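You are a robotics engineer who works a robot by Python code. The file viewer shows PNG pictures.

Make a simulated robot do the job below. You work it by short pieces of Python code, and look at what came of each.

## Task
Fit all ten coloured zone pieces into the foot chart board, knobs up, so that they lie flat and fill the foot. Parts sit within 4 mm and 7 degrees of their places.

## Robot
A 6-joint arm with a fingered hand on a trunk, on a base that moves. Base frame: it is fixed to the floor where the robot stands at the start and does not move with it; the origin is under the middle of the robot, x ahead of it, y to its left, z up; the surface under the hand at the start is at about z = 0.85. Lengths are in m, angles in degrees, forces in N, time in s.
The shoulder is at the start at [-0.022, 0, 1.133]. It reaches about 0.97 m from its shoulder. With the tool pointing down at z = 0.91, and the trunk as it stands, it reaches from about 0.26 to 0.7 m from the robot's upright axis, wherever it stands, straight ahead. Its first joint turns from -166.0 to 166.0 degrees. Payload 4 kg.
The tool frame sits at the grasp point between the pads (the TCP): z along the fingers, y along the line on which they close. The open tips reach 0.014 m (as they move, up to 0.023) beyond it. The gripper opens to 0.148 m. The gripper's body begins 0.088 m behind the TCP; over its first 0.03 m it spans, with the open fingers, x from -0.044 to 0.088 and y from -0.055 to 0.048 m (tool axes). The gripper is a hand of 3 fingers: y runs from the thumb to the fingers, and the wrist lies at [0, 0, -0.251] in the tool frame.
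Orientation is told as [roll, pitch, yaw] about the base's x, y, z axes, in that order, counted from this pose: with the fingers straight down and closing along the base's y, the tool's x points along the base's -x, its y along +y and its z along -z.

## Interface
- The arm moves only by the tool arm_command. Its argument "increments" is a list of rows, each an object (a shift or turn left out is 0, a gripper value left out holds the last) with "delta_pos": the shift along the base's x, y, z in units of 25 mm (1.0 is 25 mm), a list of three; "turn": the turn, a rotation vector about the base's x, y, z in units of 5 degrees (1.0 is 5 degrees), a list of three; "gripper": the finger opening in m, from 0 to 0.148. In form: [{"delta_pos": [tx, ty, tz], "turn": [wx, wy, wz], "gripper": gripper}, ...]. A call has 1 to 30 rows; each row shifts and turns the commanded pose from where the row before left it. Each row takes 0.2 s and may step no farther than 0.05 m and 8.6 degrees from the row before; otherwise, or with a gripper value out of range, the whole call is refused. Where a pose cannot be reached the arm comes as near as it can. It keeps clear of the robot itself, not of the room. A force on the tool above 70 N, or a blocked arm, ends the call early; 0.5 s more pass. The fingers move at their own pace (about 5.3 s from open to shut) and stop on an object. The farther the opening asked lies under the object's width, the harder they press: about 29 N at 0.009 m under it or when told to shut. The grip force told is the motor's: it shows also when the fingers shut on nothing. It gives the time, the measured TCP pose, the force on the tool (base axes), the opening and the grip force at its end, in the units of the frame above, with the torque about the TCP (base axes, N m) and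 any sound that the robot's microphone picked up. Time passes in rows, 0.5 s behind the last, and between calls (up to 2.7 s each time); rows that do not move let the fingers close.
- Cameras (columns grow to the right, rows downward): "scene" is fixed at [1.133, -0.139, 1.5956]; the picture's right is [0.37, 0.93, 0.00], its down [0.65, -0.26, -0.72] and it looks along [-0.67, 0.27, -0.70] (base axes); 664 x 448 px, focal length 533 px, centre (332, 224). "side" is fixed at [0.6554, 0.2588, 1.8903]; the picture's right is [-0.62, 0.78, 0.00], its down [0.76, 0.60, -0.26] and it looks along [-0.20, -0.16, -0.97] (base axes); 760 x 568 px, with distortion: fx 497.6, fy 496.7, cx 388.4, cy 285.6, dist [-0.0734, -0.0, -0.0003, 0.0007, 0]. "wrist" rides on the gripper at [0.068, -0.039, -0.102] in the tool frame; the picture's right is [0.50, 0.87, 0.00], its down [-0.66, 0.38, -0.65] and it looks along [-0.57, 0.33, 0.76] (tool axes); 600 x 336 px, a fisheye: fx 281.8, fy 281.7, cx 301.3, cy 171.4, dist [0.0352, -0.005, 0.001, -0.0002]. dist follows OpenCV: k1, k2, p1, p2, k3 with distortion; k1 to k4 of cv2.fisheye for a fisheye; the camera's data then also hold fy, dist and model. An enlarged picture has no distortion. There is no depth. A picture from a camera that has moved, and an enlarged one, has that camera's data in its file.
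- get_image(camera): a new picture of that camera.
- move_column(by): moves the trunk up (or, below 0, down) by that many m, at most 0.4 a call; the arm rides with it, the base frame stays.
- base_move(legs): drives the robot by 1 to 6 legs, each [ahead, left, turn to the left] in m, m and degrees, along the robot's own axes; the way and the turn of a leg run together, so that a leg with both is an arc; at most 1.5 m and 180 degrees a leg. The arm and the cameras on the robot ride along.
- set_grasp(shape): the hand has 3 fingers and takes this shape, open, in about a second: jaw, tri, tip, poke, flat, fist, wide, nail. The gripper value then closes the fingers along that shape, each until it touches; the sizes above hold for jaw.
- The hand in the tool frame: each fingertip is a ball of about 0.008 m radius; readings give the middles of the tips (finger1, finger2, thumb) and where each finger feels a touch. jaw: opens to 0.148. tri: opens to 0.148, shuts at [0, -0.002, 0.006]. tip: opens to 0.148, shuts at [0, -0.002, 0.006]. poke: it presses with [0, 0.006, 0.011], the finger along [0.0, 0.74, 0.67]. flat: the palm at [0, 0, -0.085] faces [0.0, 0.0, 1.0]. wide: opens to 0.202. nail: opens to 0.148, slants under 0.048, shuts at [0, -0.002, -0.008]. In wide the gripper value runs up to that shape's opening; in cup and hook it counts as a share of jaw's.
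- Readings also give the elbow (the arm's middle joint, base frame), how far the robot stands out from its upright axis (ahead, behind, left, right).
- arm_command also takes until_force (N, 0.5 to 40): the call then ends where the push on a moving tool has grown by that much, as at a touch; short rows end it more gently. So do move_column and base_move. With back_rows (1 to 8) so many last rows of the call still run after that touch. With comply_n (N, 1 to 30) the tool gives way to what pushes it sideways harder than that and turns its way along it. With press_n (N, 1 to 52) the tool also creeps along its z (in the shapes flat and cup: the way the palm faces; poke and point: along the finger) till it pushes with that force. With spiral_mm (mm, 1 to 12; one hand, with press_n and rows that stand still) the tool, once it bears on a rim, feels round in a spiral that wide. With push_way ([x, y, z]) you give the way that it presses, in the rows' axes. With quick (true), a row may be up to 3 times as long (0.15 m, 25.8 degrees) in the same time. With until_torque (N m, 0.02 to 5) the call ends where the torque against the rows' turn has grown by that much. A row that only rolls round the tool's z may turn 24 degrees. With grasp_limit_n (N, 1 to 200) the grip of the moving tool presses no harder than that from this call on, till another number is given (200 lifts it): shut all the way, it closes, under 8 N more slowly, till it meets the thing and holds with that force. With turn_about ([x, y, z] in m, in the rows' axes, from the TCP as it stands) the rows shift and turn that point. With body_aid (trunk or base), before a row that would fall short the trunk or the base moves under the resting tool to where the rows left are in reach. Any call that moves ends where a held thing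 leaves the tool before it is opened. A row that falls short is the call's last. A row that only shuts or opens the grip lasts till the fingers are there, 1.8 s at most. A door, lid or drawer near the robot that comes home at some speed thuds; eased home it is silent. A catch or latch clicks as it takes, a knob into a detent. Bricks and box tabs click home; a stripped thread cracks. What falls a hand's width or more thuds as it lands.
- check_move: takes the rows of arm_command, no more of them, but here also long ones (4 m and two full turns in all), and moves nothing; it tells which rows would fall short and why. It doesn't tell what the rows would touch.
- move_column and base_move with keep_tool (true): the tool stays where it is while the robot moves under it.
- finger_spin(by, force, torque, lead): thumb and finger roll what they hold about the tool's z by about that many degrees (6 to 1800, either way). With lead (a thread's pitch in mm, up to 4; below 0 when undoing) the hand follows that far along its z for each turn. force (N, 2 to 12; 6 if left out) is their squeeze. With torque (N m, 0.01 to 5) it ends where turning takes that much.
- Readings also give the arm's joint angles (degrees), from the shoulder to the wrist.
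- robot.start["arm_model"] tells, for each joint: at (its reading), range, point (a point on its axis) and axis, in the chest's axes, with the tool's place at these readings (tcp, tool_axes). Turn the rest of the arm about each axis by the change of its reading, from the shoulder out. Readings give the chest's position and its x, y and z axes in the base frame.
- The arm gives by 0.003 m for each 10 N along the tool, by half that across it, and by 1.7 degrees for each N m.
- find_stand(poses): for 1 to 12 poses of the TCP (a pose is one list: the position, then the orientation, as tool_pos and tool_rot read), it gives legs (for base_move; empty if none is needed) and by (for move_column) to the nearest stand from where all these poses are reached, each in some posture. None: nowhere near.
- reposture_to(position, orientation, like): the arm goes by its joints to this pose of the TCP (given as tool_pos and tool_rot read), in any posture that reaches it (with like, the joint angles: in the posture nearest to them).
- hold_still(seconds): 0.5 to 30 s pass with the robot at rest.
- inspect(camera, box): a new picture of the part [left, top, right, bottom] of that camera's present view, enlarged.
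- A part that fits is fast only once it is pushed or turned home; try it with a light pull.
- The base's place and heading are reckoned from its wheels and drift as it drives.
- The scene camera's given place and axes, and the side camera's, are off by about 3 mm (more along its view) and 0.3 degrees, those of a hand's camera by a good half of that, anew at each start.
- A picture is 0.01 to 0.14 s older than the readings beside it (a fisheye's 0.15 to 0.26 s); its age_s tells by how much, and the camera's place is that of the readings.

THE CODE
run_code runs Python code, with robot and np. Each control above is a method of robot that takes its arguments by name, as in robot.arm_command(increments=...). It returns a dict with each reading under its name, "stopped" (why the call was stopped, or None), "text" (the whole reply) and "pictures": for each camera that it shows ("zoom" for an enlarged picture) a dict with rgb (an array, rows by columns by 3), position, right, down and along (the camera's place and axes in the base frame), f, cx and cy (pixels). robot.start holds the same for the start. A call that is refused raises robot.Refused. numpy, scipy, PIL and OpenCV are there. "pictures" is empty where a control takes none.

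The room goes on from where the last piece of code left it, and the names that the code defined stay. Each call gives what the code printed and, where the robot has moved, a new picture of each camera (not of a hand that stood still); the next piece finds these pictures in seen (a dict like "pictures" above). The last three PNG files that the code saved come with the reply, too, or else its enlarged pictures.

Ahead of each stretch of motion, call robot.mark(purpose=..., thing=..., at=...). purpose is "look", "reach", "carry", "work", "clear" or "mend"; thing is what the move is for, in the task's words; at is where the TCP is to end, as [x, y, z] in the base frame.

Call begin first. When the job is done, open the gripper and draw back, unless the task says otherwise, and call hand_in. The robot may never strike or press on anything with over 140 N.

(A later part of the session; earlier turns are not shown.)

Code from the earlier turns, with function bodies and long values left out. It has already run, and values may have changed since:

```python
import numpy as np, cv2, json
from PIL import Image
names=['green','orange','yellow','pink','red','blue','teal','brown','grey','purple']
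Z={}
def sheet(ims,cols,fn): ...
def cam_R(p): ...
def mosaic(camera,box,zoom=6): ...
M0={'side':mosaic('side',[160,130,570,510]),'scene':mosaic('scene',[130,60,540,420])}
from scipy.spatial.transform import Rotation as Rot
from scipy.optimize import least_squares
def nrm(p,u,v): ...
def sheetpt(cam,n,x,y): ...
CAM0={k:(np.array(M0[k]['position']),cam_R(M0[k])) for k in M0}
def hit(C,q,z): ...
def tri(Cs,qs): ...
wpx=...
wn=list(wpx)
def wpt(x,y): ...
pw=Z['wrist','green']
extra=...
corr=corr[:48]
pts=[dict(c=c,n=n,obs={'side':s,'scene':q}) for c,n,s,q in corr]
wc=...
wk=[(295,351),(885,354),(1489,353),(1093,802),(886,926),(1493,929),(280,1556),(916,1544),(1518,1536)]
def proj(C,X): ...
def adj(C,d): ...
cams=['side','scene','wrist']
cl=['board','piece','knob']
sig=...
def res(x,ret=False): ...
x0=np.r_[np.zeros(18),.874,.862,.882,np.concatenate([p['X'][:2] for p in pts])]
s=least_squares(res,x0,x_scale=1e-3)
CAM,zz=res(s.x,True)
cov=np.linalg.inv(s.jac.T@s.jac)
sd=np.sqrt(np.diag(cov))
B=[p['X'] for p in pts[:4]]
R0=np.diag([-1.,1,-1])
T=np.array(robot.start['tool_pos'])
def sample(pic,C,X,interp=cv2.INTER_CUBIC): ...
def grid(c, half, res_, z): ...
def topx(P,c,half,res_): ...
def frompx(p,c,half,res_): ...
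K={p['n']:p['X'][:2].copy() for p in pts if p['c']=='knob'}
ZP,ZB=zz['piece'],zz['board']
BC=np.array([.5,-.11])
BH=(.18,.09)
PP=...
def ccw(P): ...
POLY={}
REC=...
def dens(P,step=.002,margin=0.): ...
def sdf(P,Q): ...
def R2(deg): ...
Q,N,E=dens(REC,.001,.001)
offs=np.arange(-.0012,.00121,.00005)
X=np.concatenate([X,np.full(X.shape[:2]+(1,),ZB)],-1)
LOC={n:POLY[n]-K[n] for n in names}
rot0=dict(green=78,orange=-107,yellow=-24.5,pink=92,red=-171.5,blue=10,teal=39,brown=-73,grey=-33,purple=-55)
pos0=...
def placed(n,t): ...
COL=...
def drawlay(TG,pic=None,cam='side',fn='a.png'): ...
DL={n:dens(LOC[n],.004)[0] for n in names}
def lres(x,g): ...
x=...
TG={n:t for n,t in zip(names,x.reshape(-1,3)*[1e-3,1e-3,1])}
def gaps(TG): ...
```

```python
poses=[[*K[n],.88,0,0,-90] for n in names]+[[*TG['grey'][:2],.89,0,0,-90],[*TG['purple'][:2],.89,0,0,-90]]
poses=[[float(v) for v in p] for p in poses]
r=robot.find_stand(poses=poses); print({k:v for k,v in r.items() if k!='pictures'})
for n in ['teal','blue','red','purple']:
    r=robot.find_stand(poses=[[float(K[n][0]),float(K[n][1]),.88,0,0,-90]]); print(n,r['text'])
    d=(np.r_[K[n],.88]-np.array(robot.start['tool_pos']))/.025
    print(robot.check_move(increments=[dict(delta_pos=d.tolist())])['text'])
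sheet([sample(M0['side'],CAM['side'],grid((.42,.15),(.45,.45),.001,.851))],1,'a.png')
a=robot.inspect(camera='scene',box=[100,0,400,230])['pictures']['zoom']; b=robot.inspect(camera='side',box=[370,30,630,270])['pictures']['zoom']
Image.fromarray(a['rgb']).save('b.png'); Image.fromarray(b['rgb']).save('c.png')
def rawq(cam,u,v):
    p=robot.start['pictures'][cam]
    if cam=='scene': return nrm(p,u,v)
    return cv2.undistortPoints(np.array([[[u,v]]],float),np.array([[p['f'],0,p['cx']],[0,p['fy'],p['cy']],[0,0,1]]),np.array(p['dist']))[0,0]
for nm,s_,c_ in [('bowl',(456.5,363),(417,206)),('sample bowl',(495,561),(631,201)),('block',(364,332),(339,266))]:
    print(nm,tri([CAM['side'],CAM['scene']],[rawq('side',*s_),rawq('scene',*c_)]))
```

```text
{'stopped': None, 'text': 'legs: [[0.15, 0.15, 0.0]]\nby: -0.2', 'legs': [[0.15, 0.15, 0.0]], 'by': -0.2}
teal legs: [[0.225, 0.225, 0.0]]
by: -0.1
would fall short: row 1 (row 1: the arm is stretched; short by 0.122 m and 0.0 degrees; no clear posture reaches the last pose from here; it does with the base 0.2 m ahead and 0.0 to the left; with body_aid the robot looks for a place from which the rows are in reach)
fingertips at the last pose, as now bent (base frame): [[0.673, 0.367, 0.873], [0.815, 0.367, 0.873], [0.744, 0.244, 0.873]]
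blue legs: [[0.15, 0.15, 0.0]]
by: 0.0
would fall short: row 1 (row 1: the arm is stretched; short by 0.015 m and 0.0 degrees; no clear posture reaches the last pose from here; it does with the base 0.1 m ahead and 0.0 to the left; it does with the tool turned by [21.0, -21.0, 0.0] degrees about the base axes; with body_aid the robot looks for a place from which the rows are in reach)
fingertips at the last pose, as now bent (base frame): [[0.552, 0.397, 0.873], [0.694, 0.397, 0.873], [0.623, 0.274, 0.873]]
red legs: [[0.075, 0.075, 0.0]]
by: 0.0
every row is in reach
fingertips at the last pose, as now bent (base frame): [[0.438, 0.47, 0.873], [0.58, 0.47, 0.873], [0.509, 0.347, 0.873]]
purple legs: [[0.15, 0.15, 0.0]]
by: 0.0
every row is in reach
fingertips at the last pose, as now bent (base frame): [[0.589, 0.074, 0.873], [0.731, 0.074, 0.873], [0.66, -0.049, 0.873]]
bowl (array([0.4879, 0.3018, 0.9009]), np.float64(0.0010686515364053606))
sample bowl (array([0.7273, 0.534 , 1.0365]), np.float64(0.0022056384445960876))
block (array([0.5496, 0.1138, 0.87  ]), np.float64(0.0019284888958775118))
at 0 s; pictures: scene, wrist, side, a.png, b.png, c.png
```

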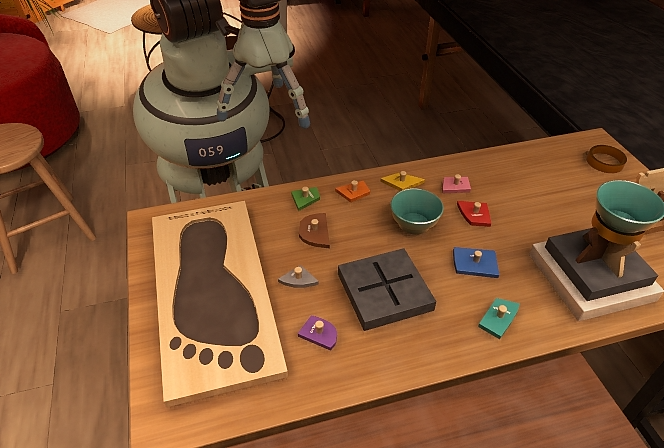

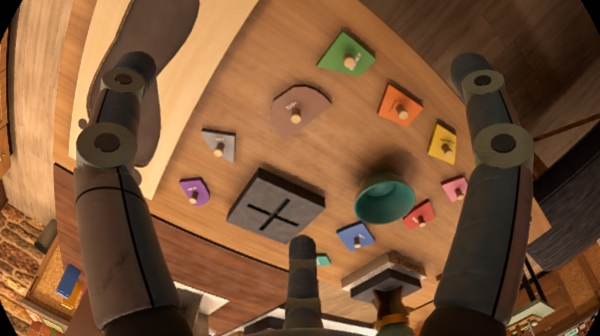

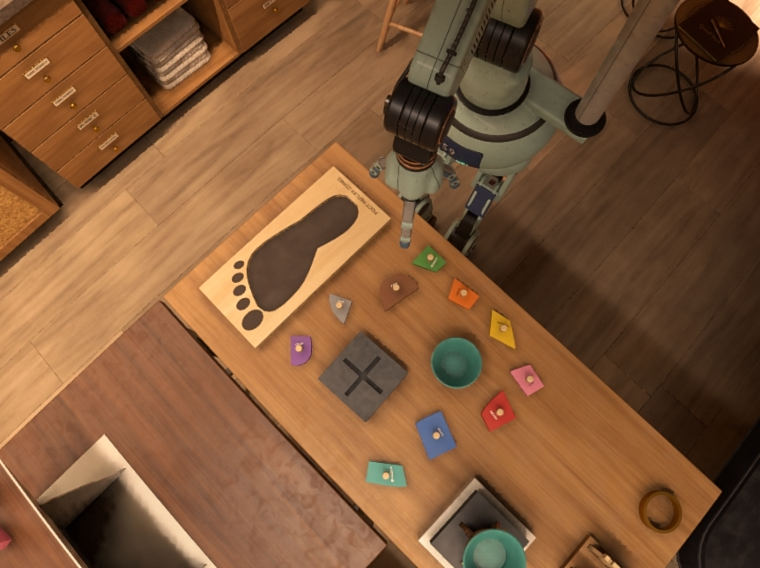

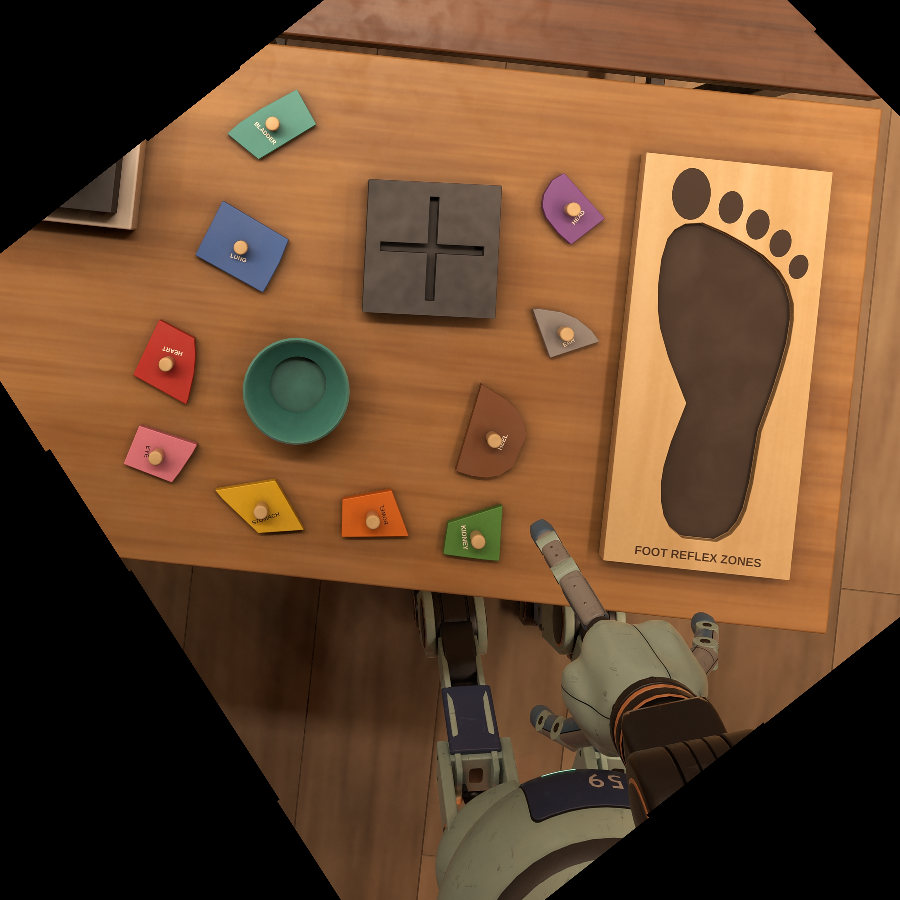

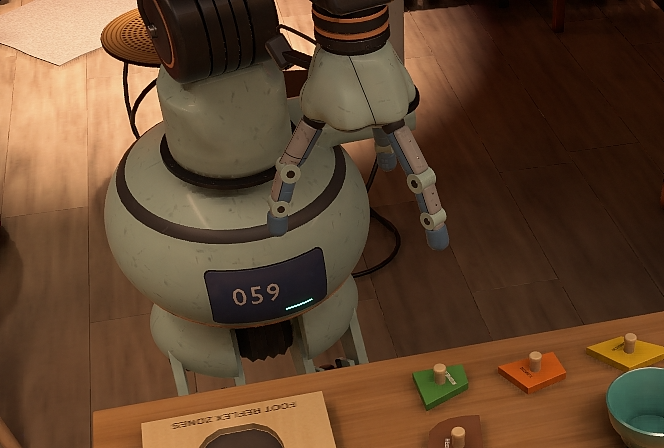

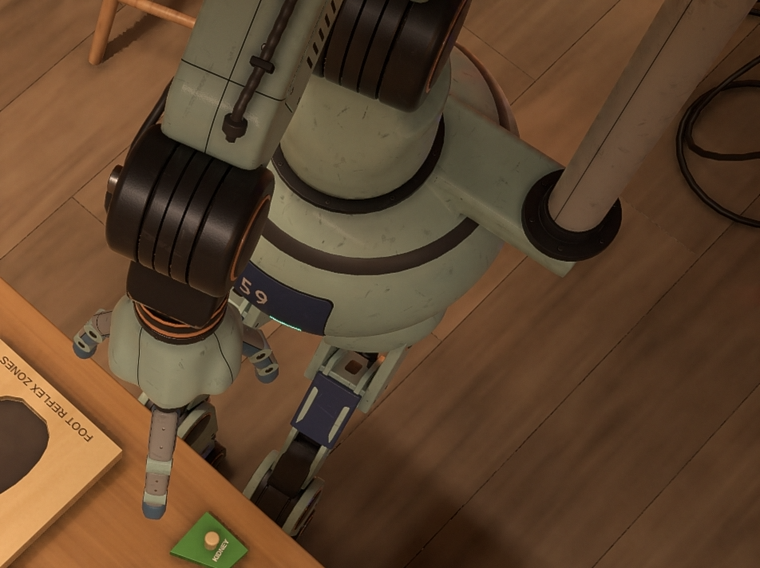

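```python
RB=np.diag([-1.,1,-1])
def rotm(rpy): return Rot.from_euler('xyz',rpy,degrees=True)
CMD=dict(p=np.array(robot.start['tool_pos'],float),R=rotm([0,0,0]))
LAST=robot.start; LOG=[]
def brief(r):
    print({k:(np.round(r[k],4).tolist() if not isinstance(r[k],(str,type(None))) else r[k]) for k in ('t','stopped','tool_pos','tool_rot','wrist_force','moment','gripper_width','grasp_force') if k in r},'cmd',CMD['p'],CMD['R'].as_euler('xyz',degrees=True).round(2))
def send(rows,**kw):
    global LAST
    r=robot.arm_command(increments=rows,**kw)
    for w in rows:
        CMD['p']=CMD['p']+np.array(w.get('delta_pos',[0,0,0]))*.025
        CMD['R']=Rot.from_rotvec(np.radians(np.array(w.get('turn',[0,0,0]),float)*5))*CMD['R']
    if r['stopped']:
        CMD['p']=np.array(r['tool_pos'],float); CMD['R']=rotm(r['tool_rot'])
    LAST=r; LOG.append(({k:v for k,v in r.items() if k!='pictures'},CMD['p'].copy(),CMD['R'])); brief(r); return r
def ease(n,a=.3):
    t=np.linspace(0,1,2001); v=np.clip(np.minimum(t,1-t)/a,0,1); v=.5-.5*np.cos(np.pi*v); v=v+.08; s=np.cumsum(v); s=(s-s[0])/(s[-1]-s[0])
    return np.interp(np.linspace(0,1,n+1),t,s)
def path_rows(p1,dyaw=0.,top=None,grip=None,step=.035,astep=8.,nmin=2,R1=None,tw=(0.,1.)):
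    p0=CMD['p']; p1=np.array(p1,float); t=np.linspace(0,1,801)[:,None]
    if top is None: P=p0+(p1-p0)*t
    else:
        from scipy.interpolate import BSpline
        a=np.r_[p0[:2],max(top,p0[2])]; b=np.r_[p1[:2],top]; L=np.linalg.norm(b-a); f=min(.33,.08/max(L,1e-6))
        cp=np.array([p0,(p0+a)/2,a,a+(b-a)*f,b-(b-a)*f,b,p1])
        P=BSpline(np.r_[0,0,0,np.linspace(0,1,len(cp)-2),1,1,1],cp,3)(t[:,0])
    S=np.r_[0,np.cumsum(np.linalg.norm(np.diff(P,axis=0),axis=1))]; u=S/S[-1] if S[-1]>1e-9 else t[:,0]
    w=np.clip((u-tw[0])/(tw[1]-tw[0]),0,1)
    cost=np.r_[0,np.cumsum(((np.diff(S)/step)**4+(np.diff(w)*abs(dyaw)/astep)**4)**.25+1e-12)]
    n=nmin
    while np.diff(ease(n,min(.5,3/n))).max()*cost[-1]>1: n+=1
    c=ease(n,min(.5,3/n))*cost[-1]
    Pn=np.stack([np.interp(c,cost,P[:,k]) for k in range(3)],1); wn_=np.interp(c,cost,w)
    Rz=lambda a: Rot.from_euler('z',a,degrees=True)
    rest=np.zeros(3) if R1 is None else (R1*(Rz(dyaw)*CMD['R']).inv()).as_rotvec()
    Rs=[Rot.from_rotvec(rest*k)*Rz(dyaw*k)*CMD['R'] for k in wn_]
    rows=[dict(delta_pos=((Pn[i+1]-Pn[i])/.025).tolist(),turn=(np.degrees((Rs[i+1]*Rs[i].inv()).as_rotvec())/5).tolist()) for i in range(n)]
    if grip is not None: rows[0]['gripper']=grip
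    return rows
tgt=np.r_[K['brown'],.915]
rows=path_rows(tgt,-17,top=.99,grip=.034,step=.02)
print(len(rows),robot.check_move(increments=rows)['text'])
robot.mark(purpose='reach',thing='HEEL zone piece (brown)',at=[*K['brown'].tolist(),.88])
r=send(rows); print(r['text'])
```

```text
14 every row is in reach
fingertips at the last pose, as now bent (base frame): [[0.379, 0.169, 0.908], [0.515, 0.128, 0.908], [0.411, 0.031, 0.908]]
{'t': 3.2, 'stopped': None, 'tool_pos': [0.4353, 0.1094, 0.914], 'tool_rot': [0.0, 0.4, -16.8], 'wrist_force': [0.3, 1.1, -0.1], 'moment': [-0.02, -0.01, 0.02], 'gripper_width': 0.0345, 'grasp_force': 0.1} cmd [0.4351 0.1098 0.915 ] [  0.   0. -17.]
t: 3.2
tool_pos: [0.4353, 0.1094, 0.914]
tool_rot: [0.0, 0.4, -16.8]
wrist_force: [0.3, 1.1, -0.1]
moment: [-0.02, -0.01, 0.02]
gripper_width: 0.0345
grasp_force: 0.1
shape: jaw
fingertips: [[0.0216, 0.0134, 0.0063], [-0.0225, 0.0113, 0.0061], [0.0, -0.0249, 0.0062]]
joint angles: [-13.6, 26.9, 0.0, 110.8, -2.6, 35.7, -57.6]
elbow: [0.2104, 0.0492, 1.4235]
joints allow a turn about the tool's z of: [230.0, -110.0]
trunk travel left (down, up): [-0.282, 0.035]
robot x, y, heading: [0.0057, 0.0017, -0.1]
stands out: [0.502, 0.272, 0.332, 0.26]
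chest position: [-0.0509, -0.0003, 1.1371]
chest axes: [[0.9923, 0.0, -0.124], [0.0, 1.0, 0.0], [0.124, 0.0, 0.9923]]
at 3 s; pictures: scene, wrist, side
```

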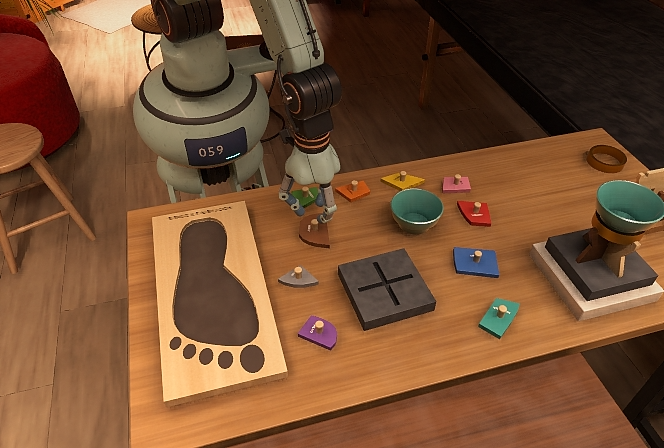

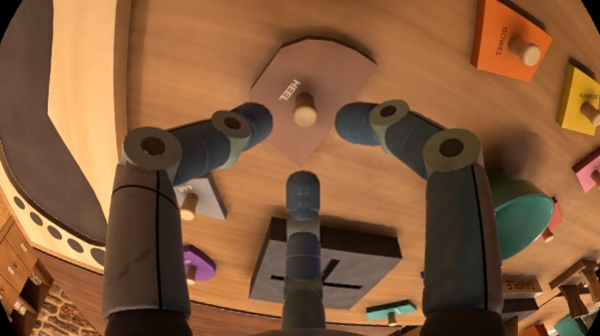

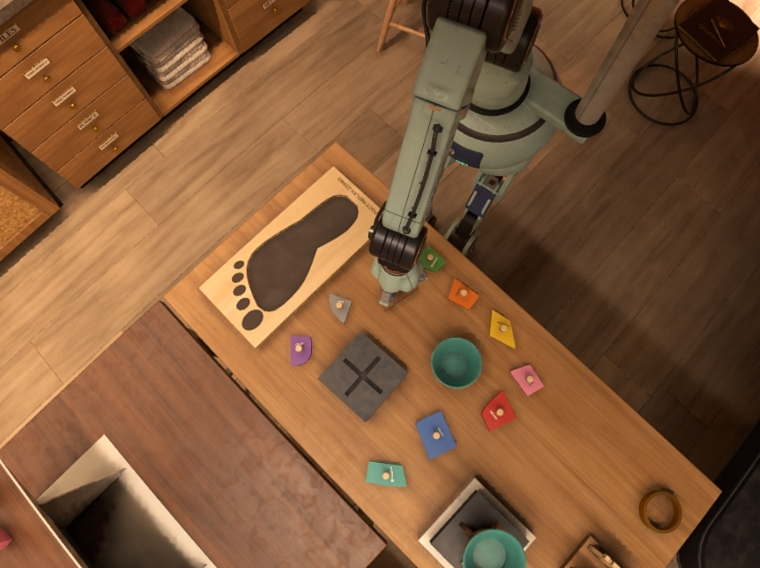

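```python
DW=s.x[12:18].copy()
def rawpx(cam,X,C=None):
    p=robot.start['pictures'][cam]; q=proj(C or CAM[cam],X)
    if cam=='scene': return q*p['f']+[p['cx'],p['cy']]
    r2=(q**2).sum(-1,keepdims=True)
    if cam=='side': return q*(1+p['dist'][0]*r2)*[p['f'],p['fy']]+[p['cx'],p['cy']]
    rr=np.sqrt(r2)+1e-12; th=np.arctan(rr); k=p['dist']; td=th*(1+k[0]*th**2+k[1]*th**4+k[2]*th**6+k[3]*th**8)
    return q/rr*td*[p['f'],p['fy']]+[p['cx'],p['cy']]
def zoomat(cam,X,zm=6):
    W,H={'side':(760,568),'scene':(664,448)}[cam]; u,v=rawpx(cam,np.array(X)); w,h=W/zm/2,H/zm/2
    return robot.inspect(camera=cam,box=[int(u-w),int(v-h),int(u-w)+int(2*w),int(v-h)+int(2*h)])['pictures']['zoom']
def wzoom(box): return robot.inspect(camera='wrist',box=box)['pictures']['zoom']
def wcam(p): return adj((np.array(p['position']),cam_R(p)),DW)
def pix(p,C,X): return proj(C,X)*p['f']+[p['cx']-.5,p['cy']-.5]
def poly3(P,z): return np.c_[P,np.full(len(P),z)]
def dpoly(im,p,C,X,col=(0,255,255)):
    cv2.polylines(im,[np.round(np.clip(pix(p,C,X),-1e5,1e5)*16).astype(np.int32)],True,col,1,cv2.LINE_AA,4)
def tips(r): return np.array(r['tool_pos'])+(rotm(r['tool_rot']).as_matrix()@RB@np.array(r['fingertips']).T).T
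def dtips(im,p,C,r):
    for X in tips(r):
        d=((X-C[0])@C[1].T)[2]
        cv2.circle(im,tuple(np.round(pix(p,C,X)*16).astype(int).tolist()),int(.008/d*p['f']*16),(255,255,0),1,cv2.LINE_AA,4)
a=zoomat('scene',np.r_[K['brown'],.89]); im=a['rgb'].copy(); dtips(im,a,CAM['scene'],LAST); dpoly(im,a,CAM['scene'],poly3(POLY['brown'],ZP)); dpoly(im,a,CAM['scene'],poly3(POLY['brown'],ZP-.01))
Image.fromarray(cv2.resize(im,None,fx=2,fy=2,interpolation=cv2.INTER_CUBIC)).save('a.png')
w=wzoom([210,25,400,215]); im=w['rgb'].copy(); C=wcam(w); dtips(im,w,C,LAST); dpoly(im,w,C,poly3(POLY['brown'],ZP))
circ=np.array([[np.cos(t),np.sin(t)] for t in np.linspace(0,2*np.pi,40)])
dpoly(im,w,C,poly3(K['brown']+.0068*circ,.880))
Image.fromarray(cv2.resize(im,None,fx=2,fy=2,interpolation=cv2.INTER_CUBIC)).save('b.png')
print(w['f'],w['position'],LAST['pictures'].keys(), robot.get_image(camera='wrist').keys())
```

```text
785.4 [0.3596 0.0907 1.015 ] dict_keys([]) dict_keys(['stopped', 'text', 'taken', 'pictures'])
at 3 s; pictures: a.png, b.png
```

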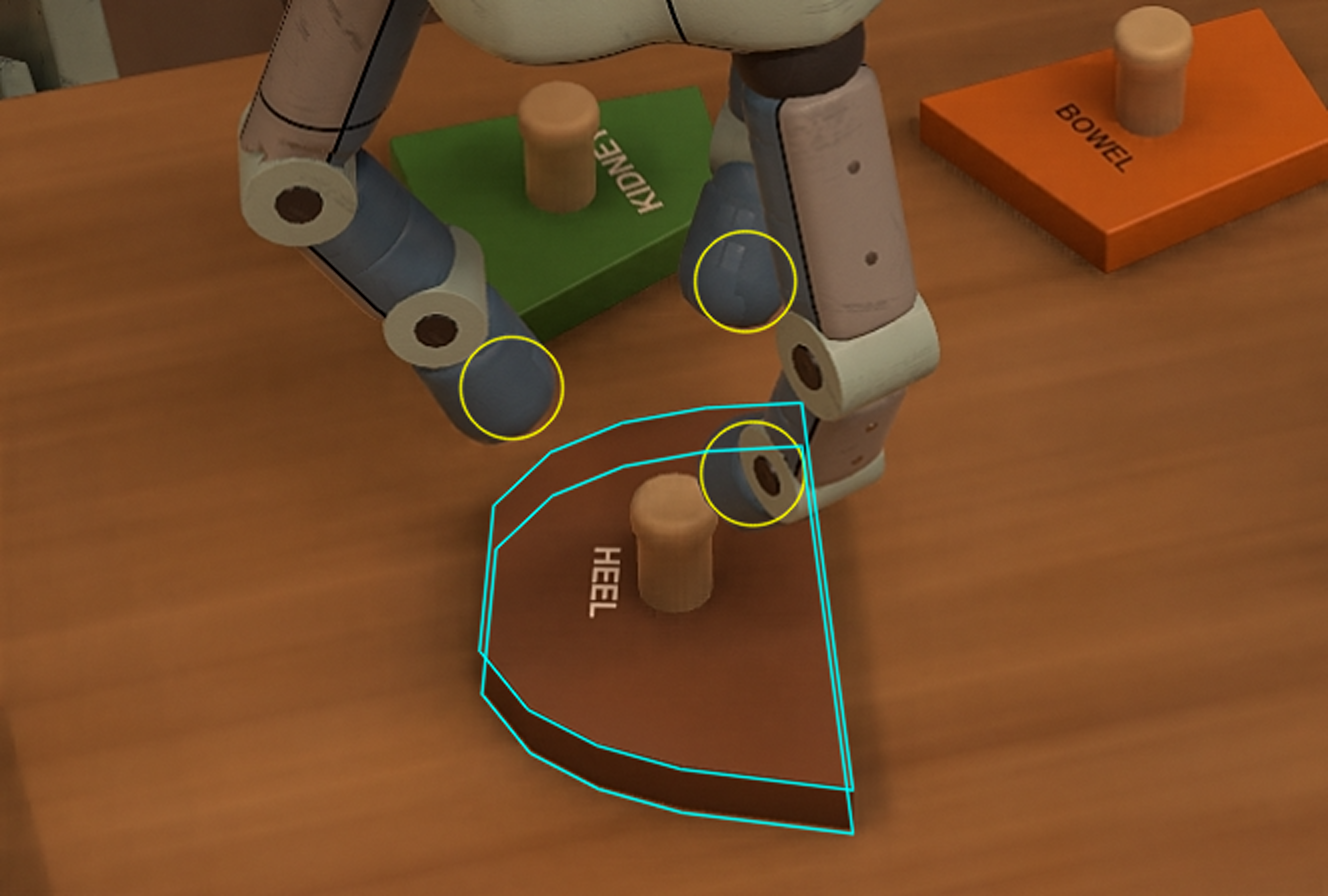

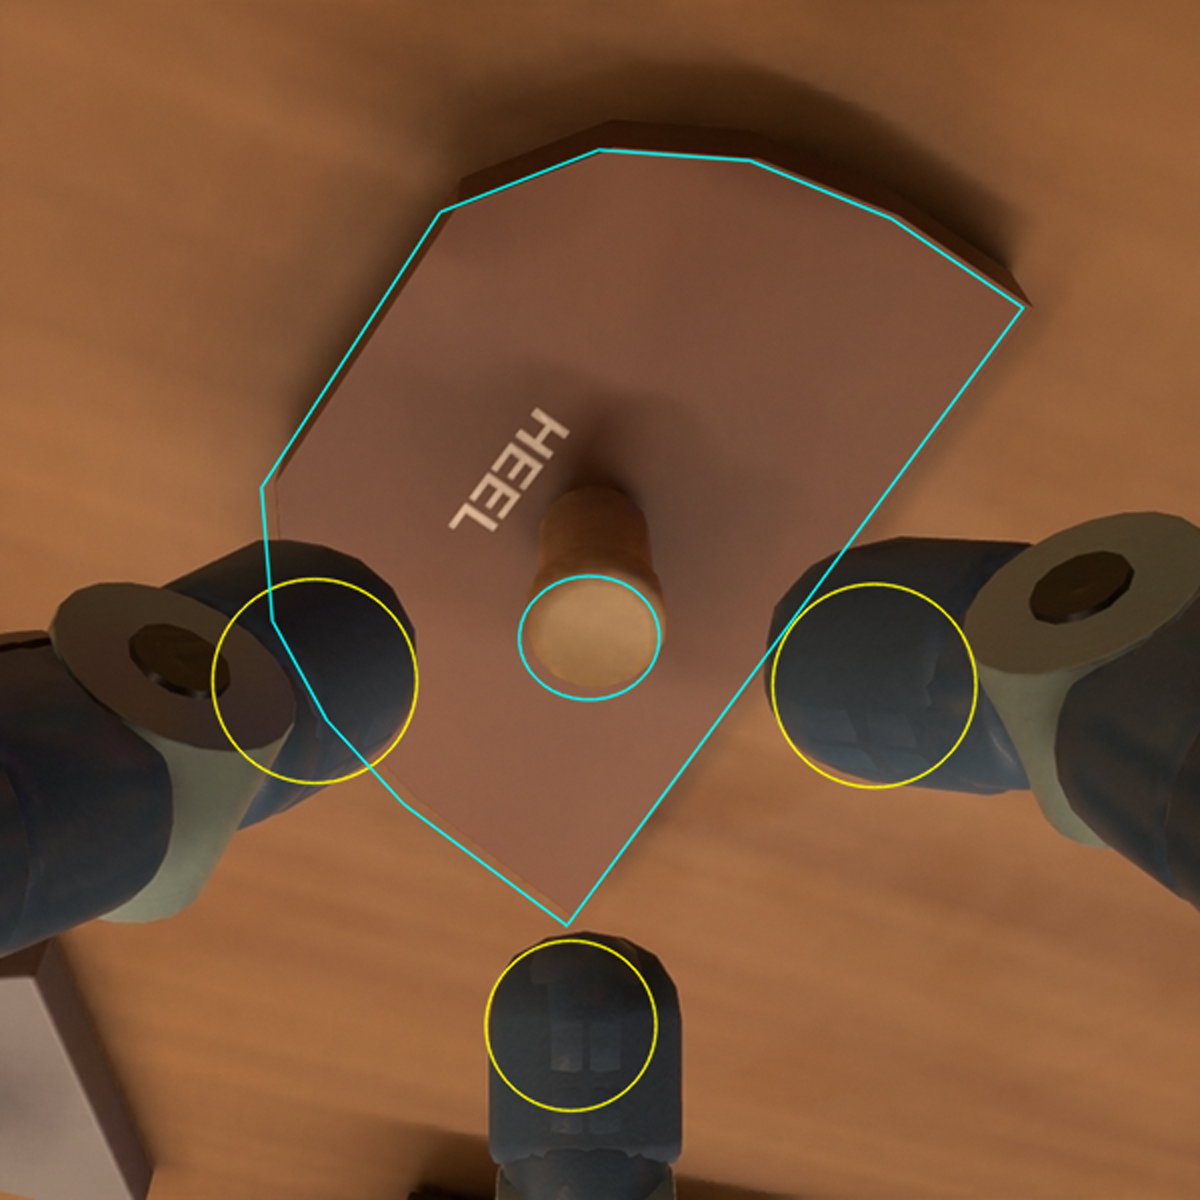

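```python
OFF=np.array([0,.0009,0])
rows=path_rows(np.r_[K['brown'],.8795]+OFF,step=.015)
r=send(rows)
r=send([dict(gripper=0.0),dict(),dict()],grasp_limit_n=15); print(r['text'])
def show_pick(n):
    a=zoomat('scene',np.r_[K[n],.88]); im=a['rgb'].copy(); dtips(im,a,CAM['scene'],LAST); dpoly(im,a,CAM['scene'],poly3(POLY[n],ZP))
    Image.fromarray(cv2.resize(im,None,fx=1.5,fy=1.5,interpolation=cv2.INTER_CUBIC)).save('a.png')
    w=wzoom([180,30,420,270]); im=w['rgb'].copy(); C=wcam(w); dtips(im,w,C,LAST); dpoly(im,w,C,poly3(POLY[n],ZP))
    Image.fromarray(cv2.resize(im,None,fx=1.5,fy=1.5,interpolation=cv2.INTER_CUBIC)).save('b.png')
    return a,w
a,w=show_pick('brown')
```

```text
{'t': 4.4, 'stopped': None, 'tool_pos': [0.4356, 0.1101, 0.8786], 'tool_rot': [0.0, 0.3, -16.8], 'wrist_force': [0.1, 0.3, -1.2], 'moment': [0.02, -0.03, 0.03], 'gripper_width': 0.0345, 'grasp_force': 0.1} cmd [0.4351 0.1107 0.8795] [  0.   0. -17.]
{'t': 6.4, 'stopped': None, 'tool_pos': [0.4357, 0.1104, 0.8783], 'tool_rot': [0.0, 0.3, -16.8], 'wrist_force': [0.7, -0.1, -0.3], 'moment': [-0.01, 0.02, 0.01], 'gripper_width': 0.0095, 'grasp_force': 15.5} cmd [0.4351 0.1107 0.8795] [  0.   0. -17.]
t: 6.4
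tool_pos: [0.4357, 0.1104, 0.8783]
tool_rot: [0.0, 0.3, -16.8]
wrist_force: [0.7, -0.1, -0.3]
mean force: [-0.06, 0.1, 0.09]
moment: [-0.01, 0.02, 0.01]
gripper_width: 0.0095
grasp_force: 15.5
shape: jaw
fingertips: [[0.0102, 0.0057, 0.0052], [-0.011, 0.0061, 0.0051], [0.0003, -0.008, 0.0051]]
touch: [[0.0062, 0.0042, 0.0035], [-0.0059, 0.0037, 0.0033], [-0.0005, -0.0036, 0.0038]]
joint angles: [-13.6, 31.0, 0.0, 111.0, -3.0, 31.3, -57.2]
elbow: [0.2299, 0.0557, 1.4077]
joints allow a turn about the tool's z of: [230.0, -110.0]
trunk travel left (down, up): [-0.282, 0.035]
robot x, y, heading: [0.0057, 0.0017, -0.1]
stands out: [0.492, 0.272, 0.332, 0.26]
chest position: [-0.0509, -0.0002, 1.1371]
chest axes: [[0.9923, 0.0, -0.124], [0.0, 1.0, 0.0], [0.124, 0.0, 0.9923]]
at 6 s; pictures: scene, wrist, side, a.png, b.png
```

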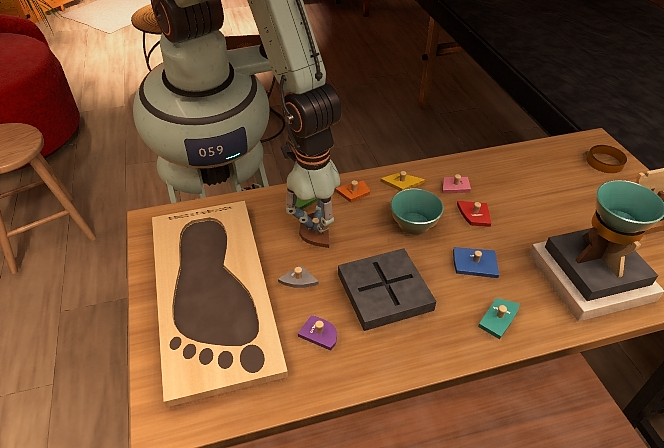

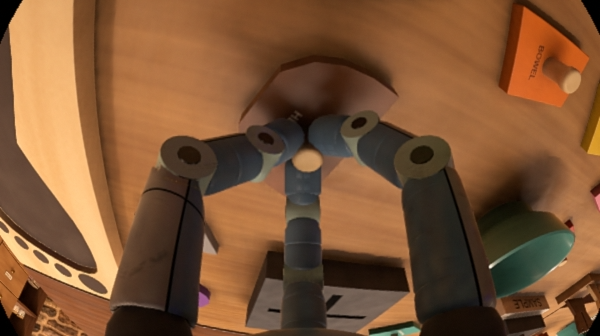

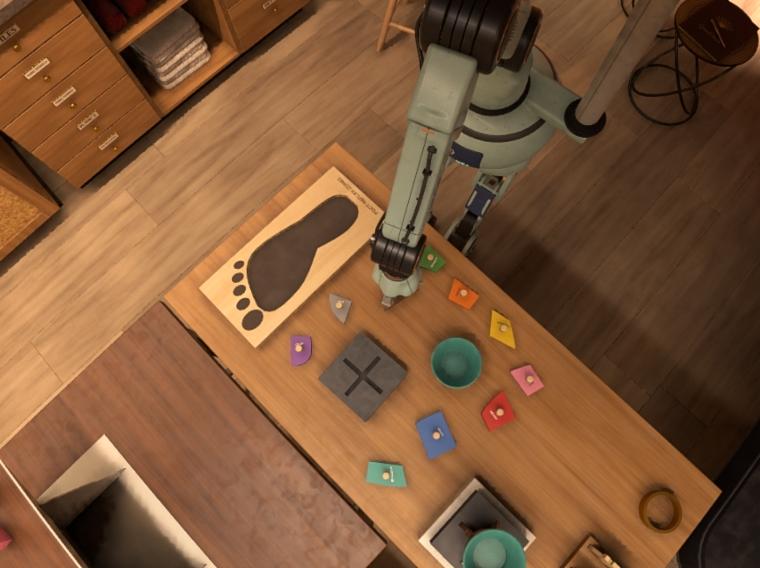

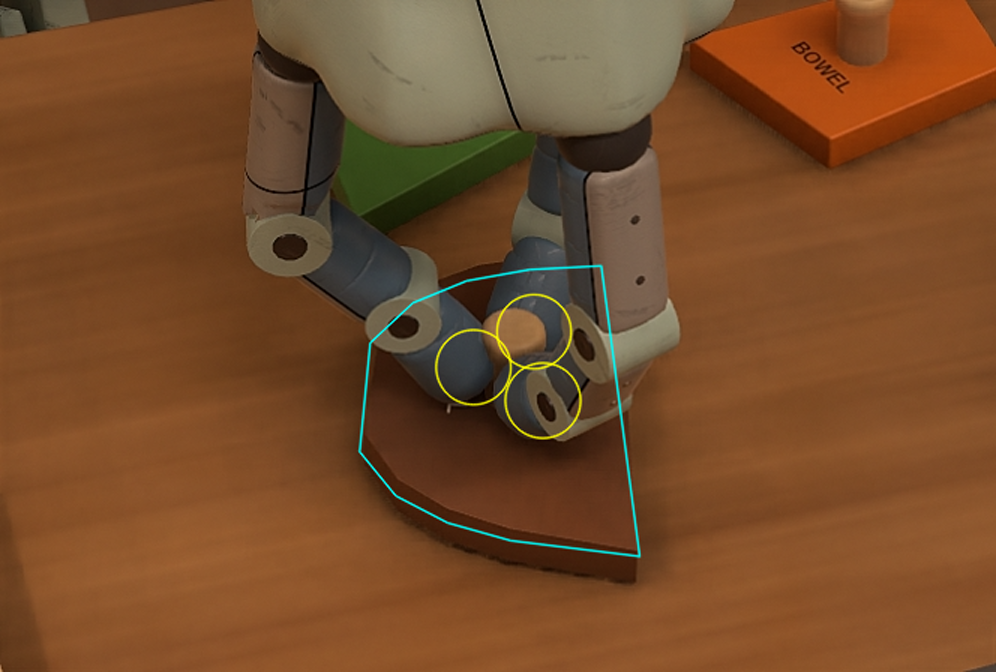

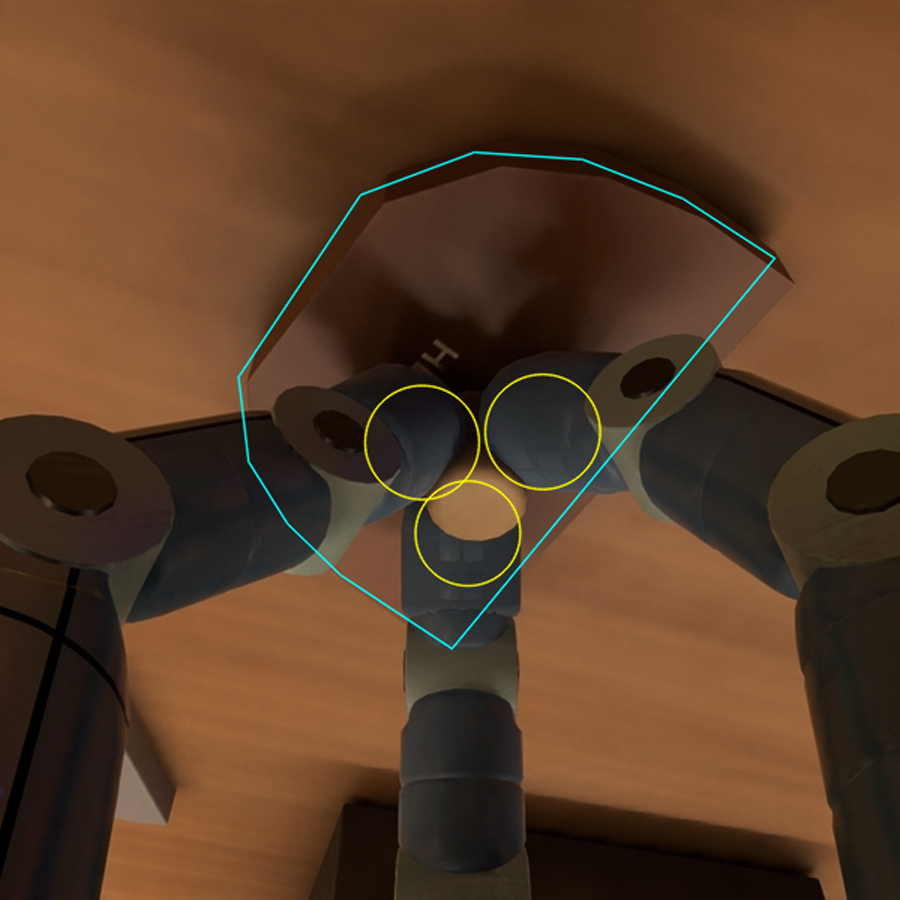

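```python
TH=.010
def toolT(r): return np.array(r['tool_pos'],float),rotm(r['tool_rot']).as_matrix()@RB
def capsules(r):
    p,R=toolT(r); caps=[]
    for t,ang in zip(r['fingertips'],(30,150,270)):
        d=np.array([np.cos(np.radians(ang)),np.sin(np.radians(ang)),0]); t=np.array(t); rt=t@d; ez=np.array([0,0,1.])
        J=[d*.032-ez*.088,d*(.0465+.45*rt)-ez*.037,d*(rt+.016)-ez*.008,t]
        for (a_,b_),rad in zip(zip(J[:-1],J[1:]),(.016,.0135,.0115)): caps.append((p+R@a_,p+R@b_,rad))
    return caps,[(p+R@[0,0,-.112],p+R@[0,0,-.13],.054),(p+R@[0,0,-.16],p+R@[0,0,-.26],.058),(p+R@[0,0,-.26],np.array(r['elbow']),.058)]
def occluded(C,X,caps):
    o=np.zeros(len(X),bool); d=C[0]-X; L=np.linalg.norm(d,axis=1); d=d/L[:,None]
    for a_,b_,rad in caps:
        for t in np.linspace(0,1,max(2,int(np.linalg.norm(b_-a_)/rad*3))):
            c=a_+(b_-a_)*t; s_=np.clip(((c-X)*d).sum(1),0,L); o|=np.linalg.norm(X+d*s_[:,None]-c,axis=1)<rad
    return o
def pmat(x): return Rot.from_rotvec(np.radians([x[3],x[4],0])).as_matrix()@Rot.from_euler('z',x[5],degrees=True).as_matrix()
def piece_samples(n,x,C,bottom=True):
    Q,N,E=dens(LOC[n],.0015,.0015); R=pmat(x)
    Q3=poly3(Q,0); N3=poly3(N,0); T3=np.c_[-N[:,1],N[:,0],N[:,0]*0]
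    v=C[0]-(Q3@R.T+x[:3]); v/=np.linalg.norm(v,axis=1)[:,None]; face=((N3@R.T)*v).sum(1)
    top=(face<0)|(face>.16); bot=(face>.16)&bottom
    return np.r_[Q3[top],Q3[bot]-[0,0,TH]],np.r_[T3[top],T3[bot]],np.r_[np.ones(top.sum()),.5*np.ones(bot.sum())]
def prep(p):
    if 'lin' not in p: p['lin']=cv2.GaussianBlur(np.log(p['rgb'].astype(np.float32)+20),(0,0),.8)
    return p['lin']
def find_edges(p,C,X,T,rng):
    u=pix(p,C,X); t=pix(p,C,X+T*1e-4)-u; t/=np.linalg.norm(t,axis=1)[:,None]; nn=np.c_[-t[:,1],t[:,0]]
    sc=p['f']/((X-C[0])@C[1].T)[:,2]/1000; m=max(2.,rng*np.median(sc)); o=np.arange(-m-1,m+1.01,.25)
    G=0
    for k in(-2,-1,0,1,2):
        U=(u[:,None]+nn[:,None]*o[None,:,None]+t[:,None]*k).astype(np.float32); G=G+cv2.remap(prep(p),U[...,0],U[...,1],cv2.INTER_LINEAR)/5
    g=np.linalg.norm(G[:,8:]-G[:,:-8],axis=-1); o=o[4:-4]
    j=np.argmax(g*np.exp(-.5*(o/m)**2),1); gm=g[np.arange(len(j)),j]
    H,W=p['rgb'].shape[:2]
    ok=(j>0)&(j<len(o)-1)&(gm>.045)&(u[:,0]>m+3)&(u[:,1]>m+3)&(u[:,0]<W-m-3)&(u[:,1]<H-m-3)
    return u+nn*o[j][:,None],nn,ok,sc
def fit_piece(n,x0,views,r=None,rngs=(2.5,2,1.2,.8,.6),prior=(5,5,5,5,5,10),bottom=True,zmin=None,verbose=True):
    x0=np.array(x0,float); x=x0.copy(); S=np.array([1e-3]*3+[1]*3)
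    fc,bc=capsules(r) if r else ([],[])
    for rng in rngs:
        data=[]
        for nm,p,C in views:
            Q,T,wt=piece_samples(n,x,C,bottom); R=pmat(x); X=Q@R.T+x[:3]
            vis=~occluded(C,X,fc+([] if nm=='wrist' else bc)+[(x[:3],x[:3]+R@[0,0,.017],.0085)])
            if zmin is not None: vis&=X[:,2]>zmin
            if vis.sum()<2: continue
            U,nn,ok,sc=find_edges(p,C,X[vis],T[vis]@R.T,rng)
            data.append((nm,p,C,Q[vis][ok],U[ok],nn[ok],wt[vis][ok]/sc[ok]))
        def f(d):
            y=x0+d*S; R=pmat(y)
            return np.concatenate([((pix(p,C,Q@R.T+y[:3])-U)*nn).sum(1)*w_ for nm,p,C,Q,U,nn,w_ in data]+[.3*d/np.array(prior)])
        so=least_squares(f,(x-x0)/S,loss='cauchy',f_scale=max(.15,rng/5)); x=x0+so.x*S
    sd=np.sqrt(np.diag(np.linalg.inv(so.jac.T@so.jac)))*.3
    if verbose: print(n,'pose',(x[:3]*1000).round(2),'tilt',x[3:5].round(2),'yaw',round(x[5],2),'med',round(float(np.median(np.abs(so.fun))),3),'n',[(d[0],len(d[3])) for d in data],'sd',sd.round(2))
    return x,data
def draw_fit(n,x,views,data,fn='a.png',sc=1.3,extra=None):
    ims=[]
    for nm,p,C in views:
        im=np.clip(255*(p['rgb']/255.)**.8,0,255).astype(np.uint8); X=poly3(LOC[n],0)@pmat(x).T+x[:3]
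        dpoly(im,p,C,X)
        if extra is not None:
            for e in extra: dpoly(im,p,C,e,(255,255,0))
        for d in data:
            if d[1] is p:
                for u in d[4]: cv2.circle(im,tuple(np.round(u).astype(int).tolist()),1,(255,0,255),-1)
        H,W=im.shape[:2]; m=min(H,W); im=im[(H-m)//2:(H+m)//2,(W-m)//2:(W+m)//2]
        ims.append(cv2.resize(im,(int(500*sc),int(500*sc)),interpolation=cv2.INTER_CUBIC))
    sheet(ims,len(ims),fn)
n='brown'; sd_=zoomat('side',np.r_[K[n],.86])
V=[('scene',a,CAM['scene']),('side',sd_,CAM['side']),('wrist',w,wcam(w))]
x0=np.r_[K[n],ZP,0,0,0]
fit_piece(n,x0,[('scene',M0['scene'],CAM['scene']),('side',M0['side'],CAM['side'])])
x1,d1=fit_piece(n,x0,V[:2],LAST)
x2,d2=fit_piece(n,x1+np.r_[0,.001,0,0,0,0],V[2:],LAST)
draw_fit(n,x1,V[:2],d1,'a.png'); draw_fit(n,x2,V[2:],d2,'b.png')
```

```text
brown pose [435.32 110.09 861.49] tilt [ 0.12 -0.07] yaw -0.28 med 0.038 n [('scene', 172), ('side', 174)] sd [0.1  0.04 0.12 0.23 0.12 0.07]
brown pose [437.86 110.46 863.22] tilt [-4.2  -3.55] yaw -2.7 med 0.073 n [('scene', 109)] sd [3.49 1.14 3.78 0.59 0.43 0.55]
brown pose [435.08 111.31 863.63] tilt [-1.88  0.12] yaw -3.57 med 0.029 n [('wrist', 79)] sd [0.22 0.19 0.77 1.08 0.84 0.68]
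at 6 s; pictures: a.png, b.png
```

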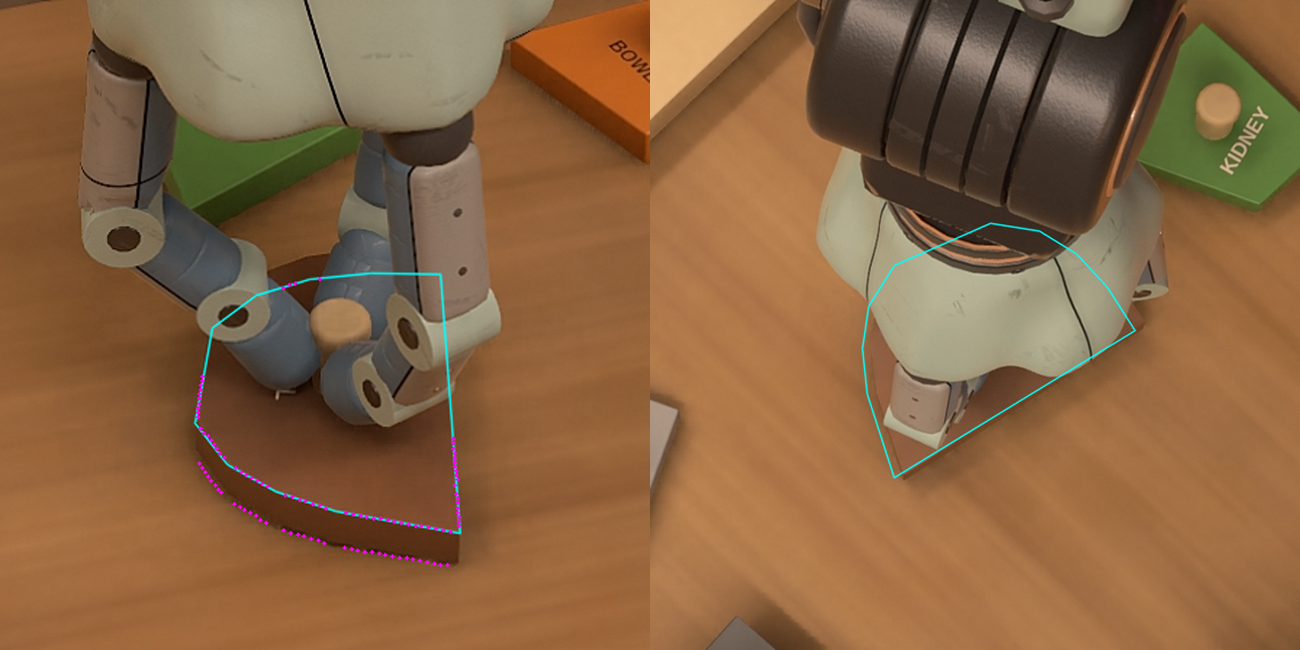

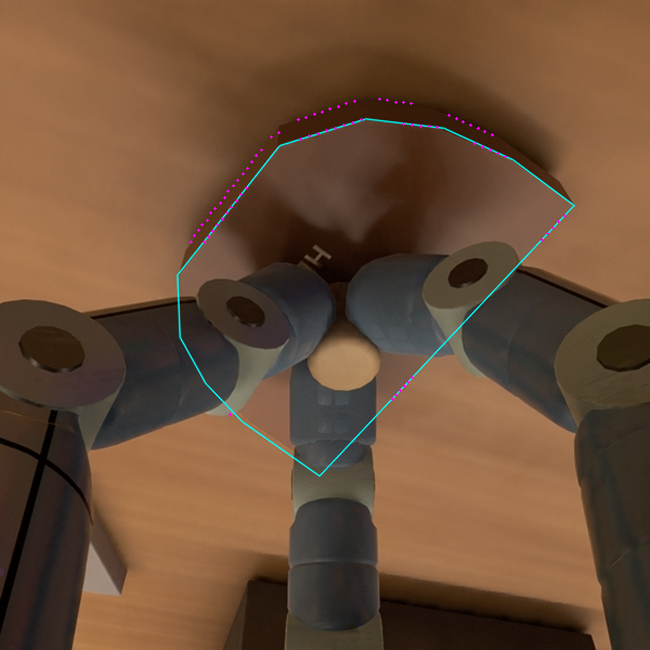

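```python
import time
def prep(p):
    if 'lin2' not in p: p['lin2']=cv2.GaussianBlur(p['rgb'].astype(np.float32),(0,0),.7)
    return p['lin2']
def find_edges(p,C,X,T,rng):
    u=pix(p,C,X); t=pix(p,C,X+T*1e-4)-u; t/=np.linalg.norm(t,axis=1)[:,None]; nn=np.c_[-t[:,1],t[:,0]]
    sc=p['f']/((X-C[0])@C[1].T)[:,2]/1000; m=max(2.,rng*np.median(np.abs(sc))); o=np.arange(-m-1,m+1.01,.125)
    G=0
    for k in(-2,-1,0,1,2):
        U=(u[:,None]+nn[:,None]*o[None,:,None]+t[:,None]*k).astype(np.float32); G=G+cv2.remap(prep(p),U[...,0],U[...,1],cv2.INTER_LINEAR)/5
    g=np.linalg.norm(G[:,16:]-G[:,:-16],axis=-1)/(G.mean((1,2))[:,None]+20); o=o[8:-8]
    j=np.argmax(g*np.exp(-.25*(o/m)**2),1); gm=g[np.arange(len(j)),j]
    H,W=p['rgb'].shape[:2]
    ok=(sc>0)&(j>0)&(j<len(o)-1)&(gm>.045)&(u[:,0]>m+3)&(u[:,1]>m+3)&(u[:,0]<W-m-3)&(u[:,1]<H-m-3)
    return u+nn*o[j][:,None],nn,ok,sc
SH={n:POLY[n].copy() for n in names}; SH['rec']=REC.copy(); SH['board']=ccw(np.array(B)[:,:2])
keys=list(SH); offs_=np.r_[0,np.cumsum([len(SH[k]) for k in keys])]
V0=np.concatenate([SH[k] for k in keys])
xx=np.r_[s.x[:18],ZP,ZP-.01,ZB,V0.ravel()]
fc0,bc0=capsules(robot.start)
t0=time.time()
for rng in (1.,.7):
    Cs={k:adj(CAM0[k],xx[6*i:6*i+6]) for i,k in enumerate(cams)}; Vv=xx[21:].reshape(-1,2); obs=[]
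    for ki,k in enumerate(keys):
        P=Vv[offs_[ki]:offs_[ki+1]]; Q,N,E=dens(P,.002 if k!='board' else .004,.002)
        i0=offs_[ki]+E; i1=offs_[ki]+(E+1)%len(P); lam=np.linalg.norm(Q-Vv[i0],axis=1)/np.linalg.norm(Vv[i1]-Vv[i0],axis=1)
        T=np.c_[-N[:,1],N[:,0],0*lam]
        for c in cams:
            p=M0[c] if c!='wrist' else Z.get(('wrist',k))
            if p is None: continue
            v=Cs[c][0]-poly3(Q,ZP); v/=np.linalg.norm(v,axis=1)[:,None]; face=(v[:,:2]*N).sum(1)
            for zi,sel,wt in ([(0,face<0,1),(0,face>.16,.4),(1,face>.16,.3)] if k in names else [(2,face<9,1)]):
                if sel.sum()<2: continue
                X=poly3(Q[sel],xx[18+zi]); U,nn,ok,sc=find_edges(p,Cs[c],X,T[sel],rng)
                if c=='wrist': ok&=~occluded(Cs[c],X,fc0)
                obs.append((c,p,zi,i0[sel][ok],i1[sel][ok],lam[sel][ok][:,None],U[ok],nn[ok],wt/sc[ok]/.25,k,wt))
    def f(x):
        Cs={k:adj(CAM0[k],x[6*i:6*i+6]) for i,k in enumerate(cams)}; Vv=x[21:].reshape(-1,2)
        return np.concatenate([((pix(p,Cs[c],poly3(Vv[i0]*(1-l)+Vv[i1]*l,x[18+zi]))-U)*nn).sum(1)*w_ for c,p,zi,i0,i1,l,U,nn,w_,_,_ in obs]+[(x[:18]-s.x[:18])/np.concatenate([sig[k] for k in cams]),(x[21:]-V0.ravel())/.001,[(x[20]-ZB)/.0001]])
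    for it in range(4):
        r0=f(xx); J=np.stack([(f(xx+1e-6*e)-r0)/1e-6 for e in np.eye(len(xx))],1); W_=1/np.sqrt(1+(r0/.7)**2)
        xx=xx-np.linalg.lstsq(J*W_[:,None],r0*W_,rcond=None)[0]
    print(np.median(np.abs(f(xx)))*.25,xx[18:21],time.time()-t0)
print((xx[:18]-s.x[:18])*1000); Vv=xx[21:].reshape(-1,2); print(np.abs(Vv-V0).max()*1000,(Vv-V0).mean(0)*1000)
rr=f(xx); i=0; agg={}
for o in obs:
    m=len(o[3]); agg.setdefault((o[0],o[2],o[10]),[]).extend(rr[i:i+m]*.25/o[10]); i+=m
for k,v in agg.items(): print(k,len(v),np.median(v).round(3),np.median(np.abs(v)).round(3))
```

```text
0.03068588877427892 [0.8609 0.8513 0.871 ] 2.3101353645324707
0.027277467116378712 [0.8609 0.8513 0.871 ] 4.288141250610352
[ 0.1536 -3.7574  0.4832  3.4193  0.2001  0.0082 -1.7564  0.7384  0.6272 -0.4884 -1.5823  0.4122 -0.5166 -0.0362 -0.0808 -0.0978 -0.774  -0.1434]
0.8264801032311642 [ 0.0043 -0.0024]
('side', 0, 1) 486 0.001 0.029
('side', 0, 0.4) 195 -0.004 0.056
('side', 1, 0.3) 195 0.041 0.051
('scene', 0, 1) 485 -0.011 0.031
('scene', 0, 0.4) 362 -0.113 0.118
('scene', 1, 0.3) 352 -0.002 0.079
('wrist', 0, 1) 382 0.011 0.041
('wrist', 0, 0.4) 307 0.049 0.061
('wrist', 1, 0.3) 291 -0.013 0.109
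('side', 2, 1) 583 -0.004 0.021
('scene', 2, 1) 583 0.002 0.028
at 6 s; pictures: none, as the robot has not moved
```

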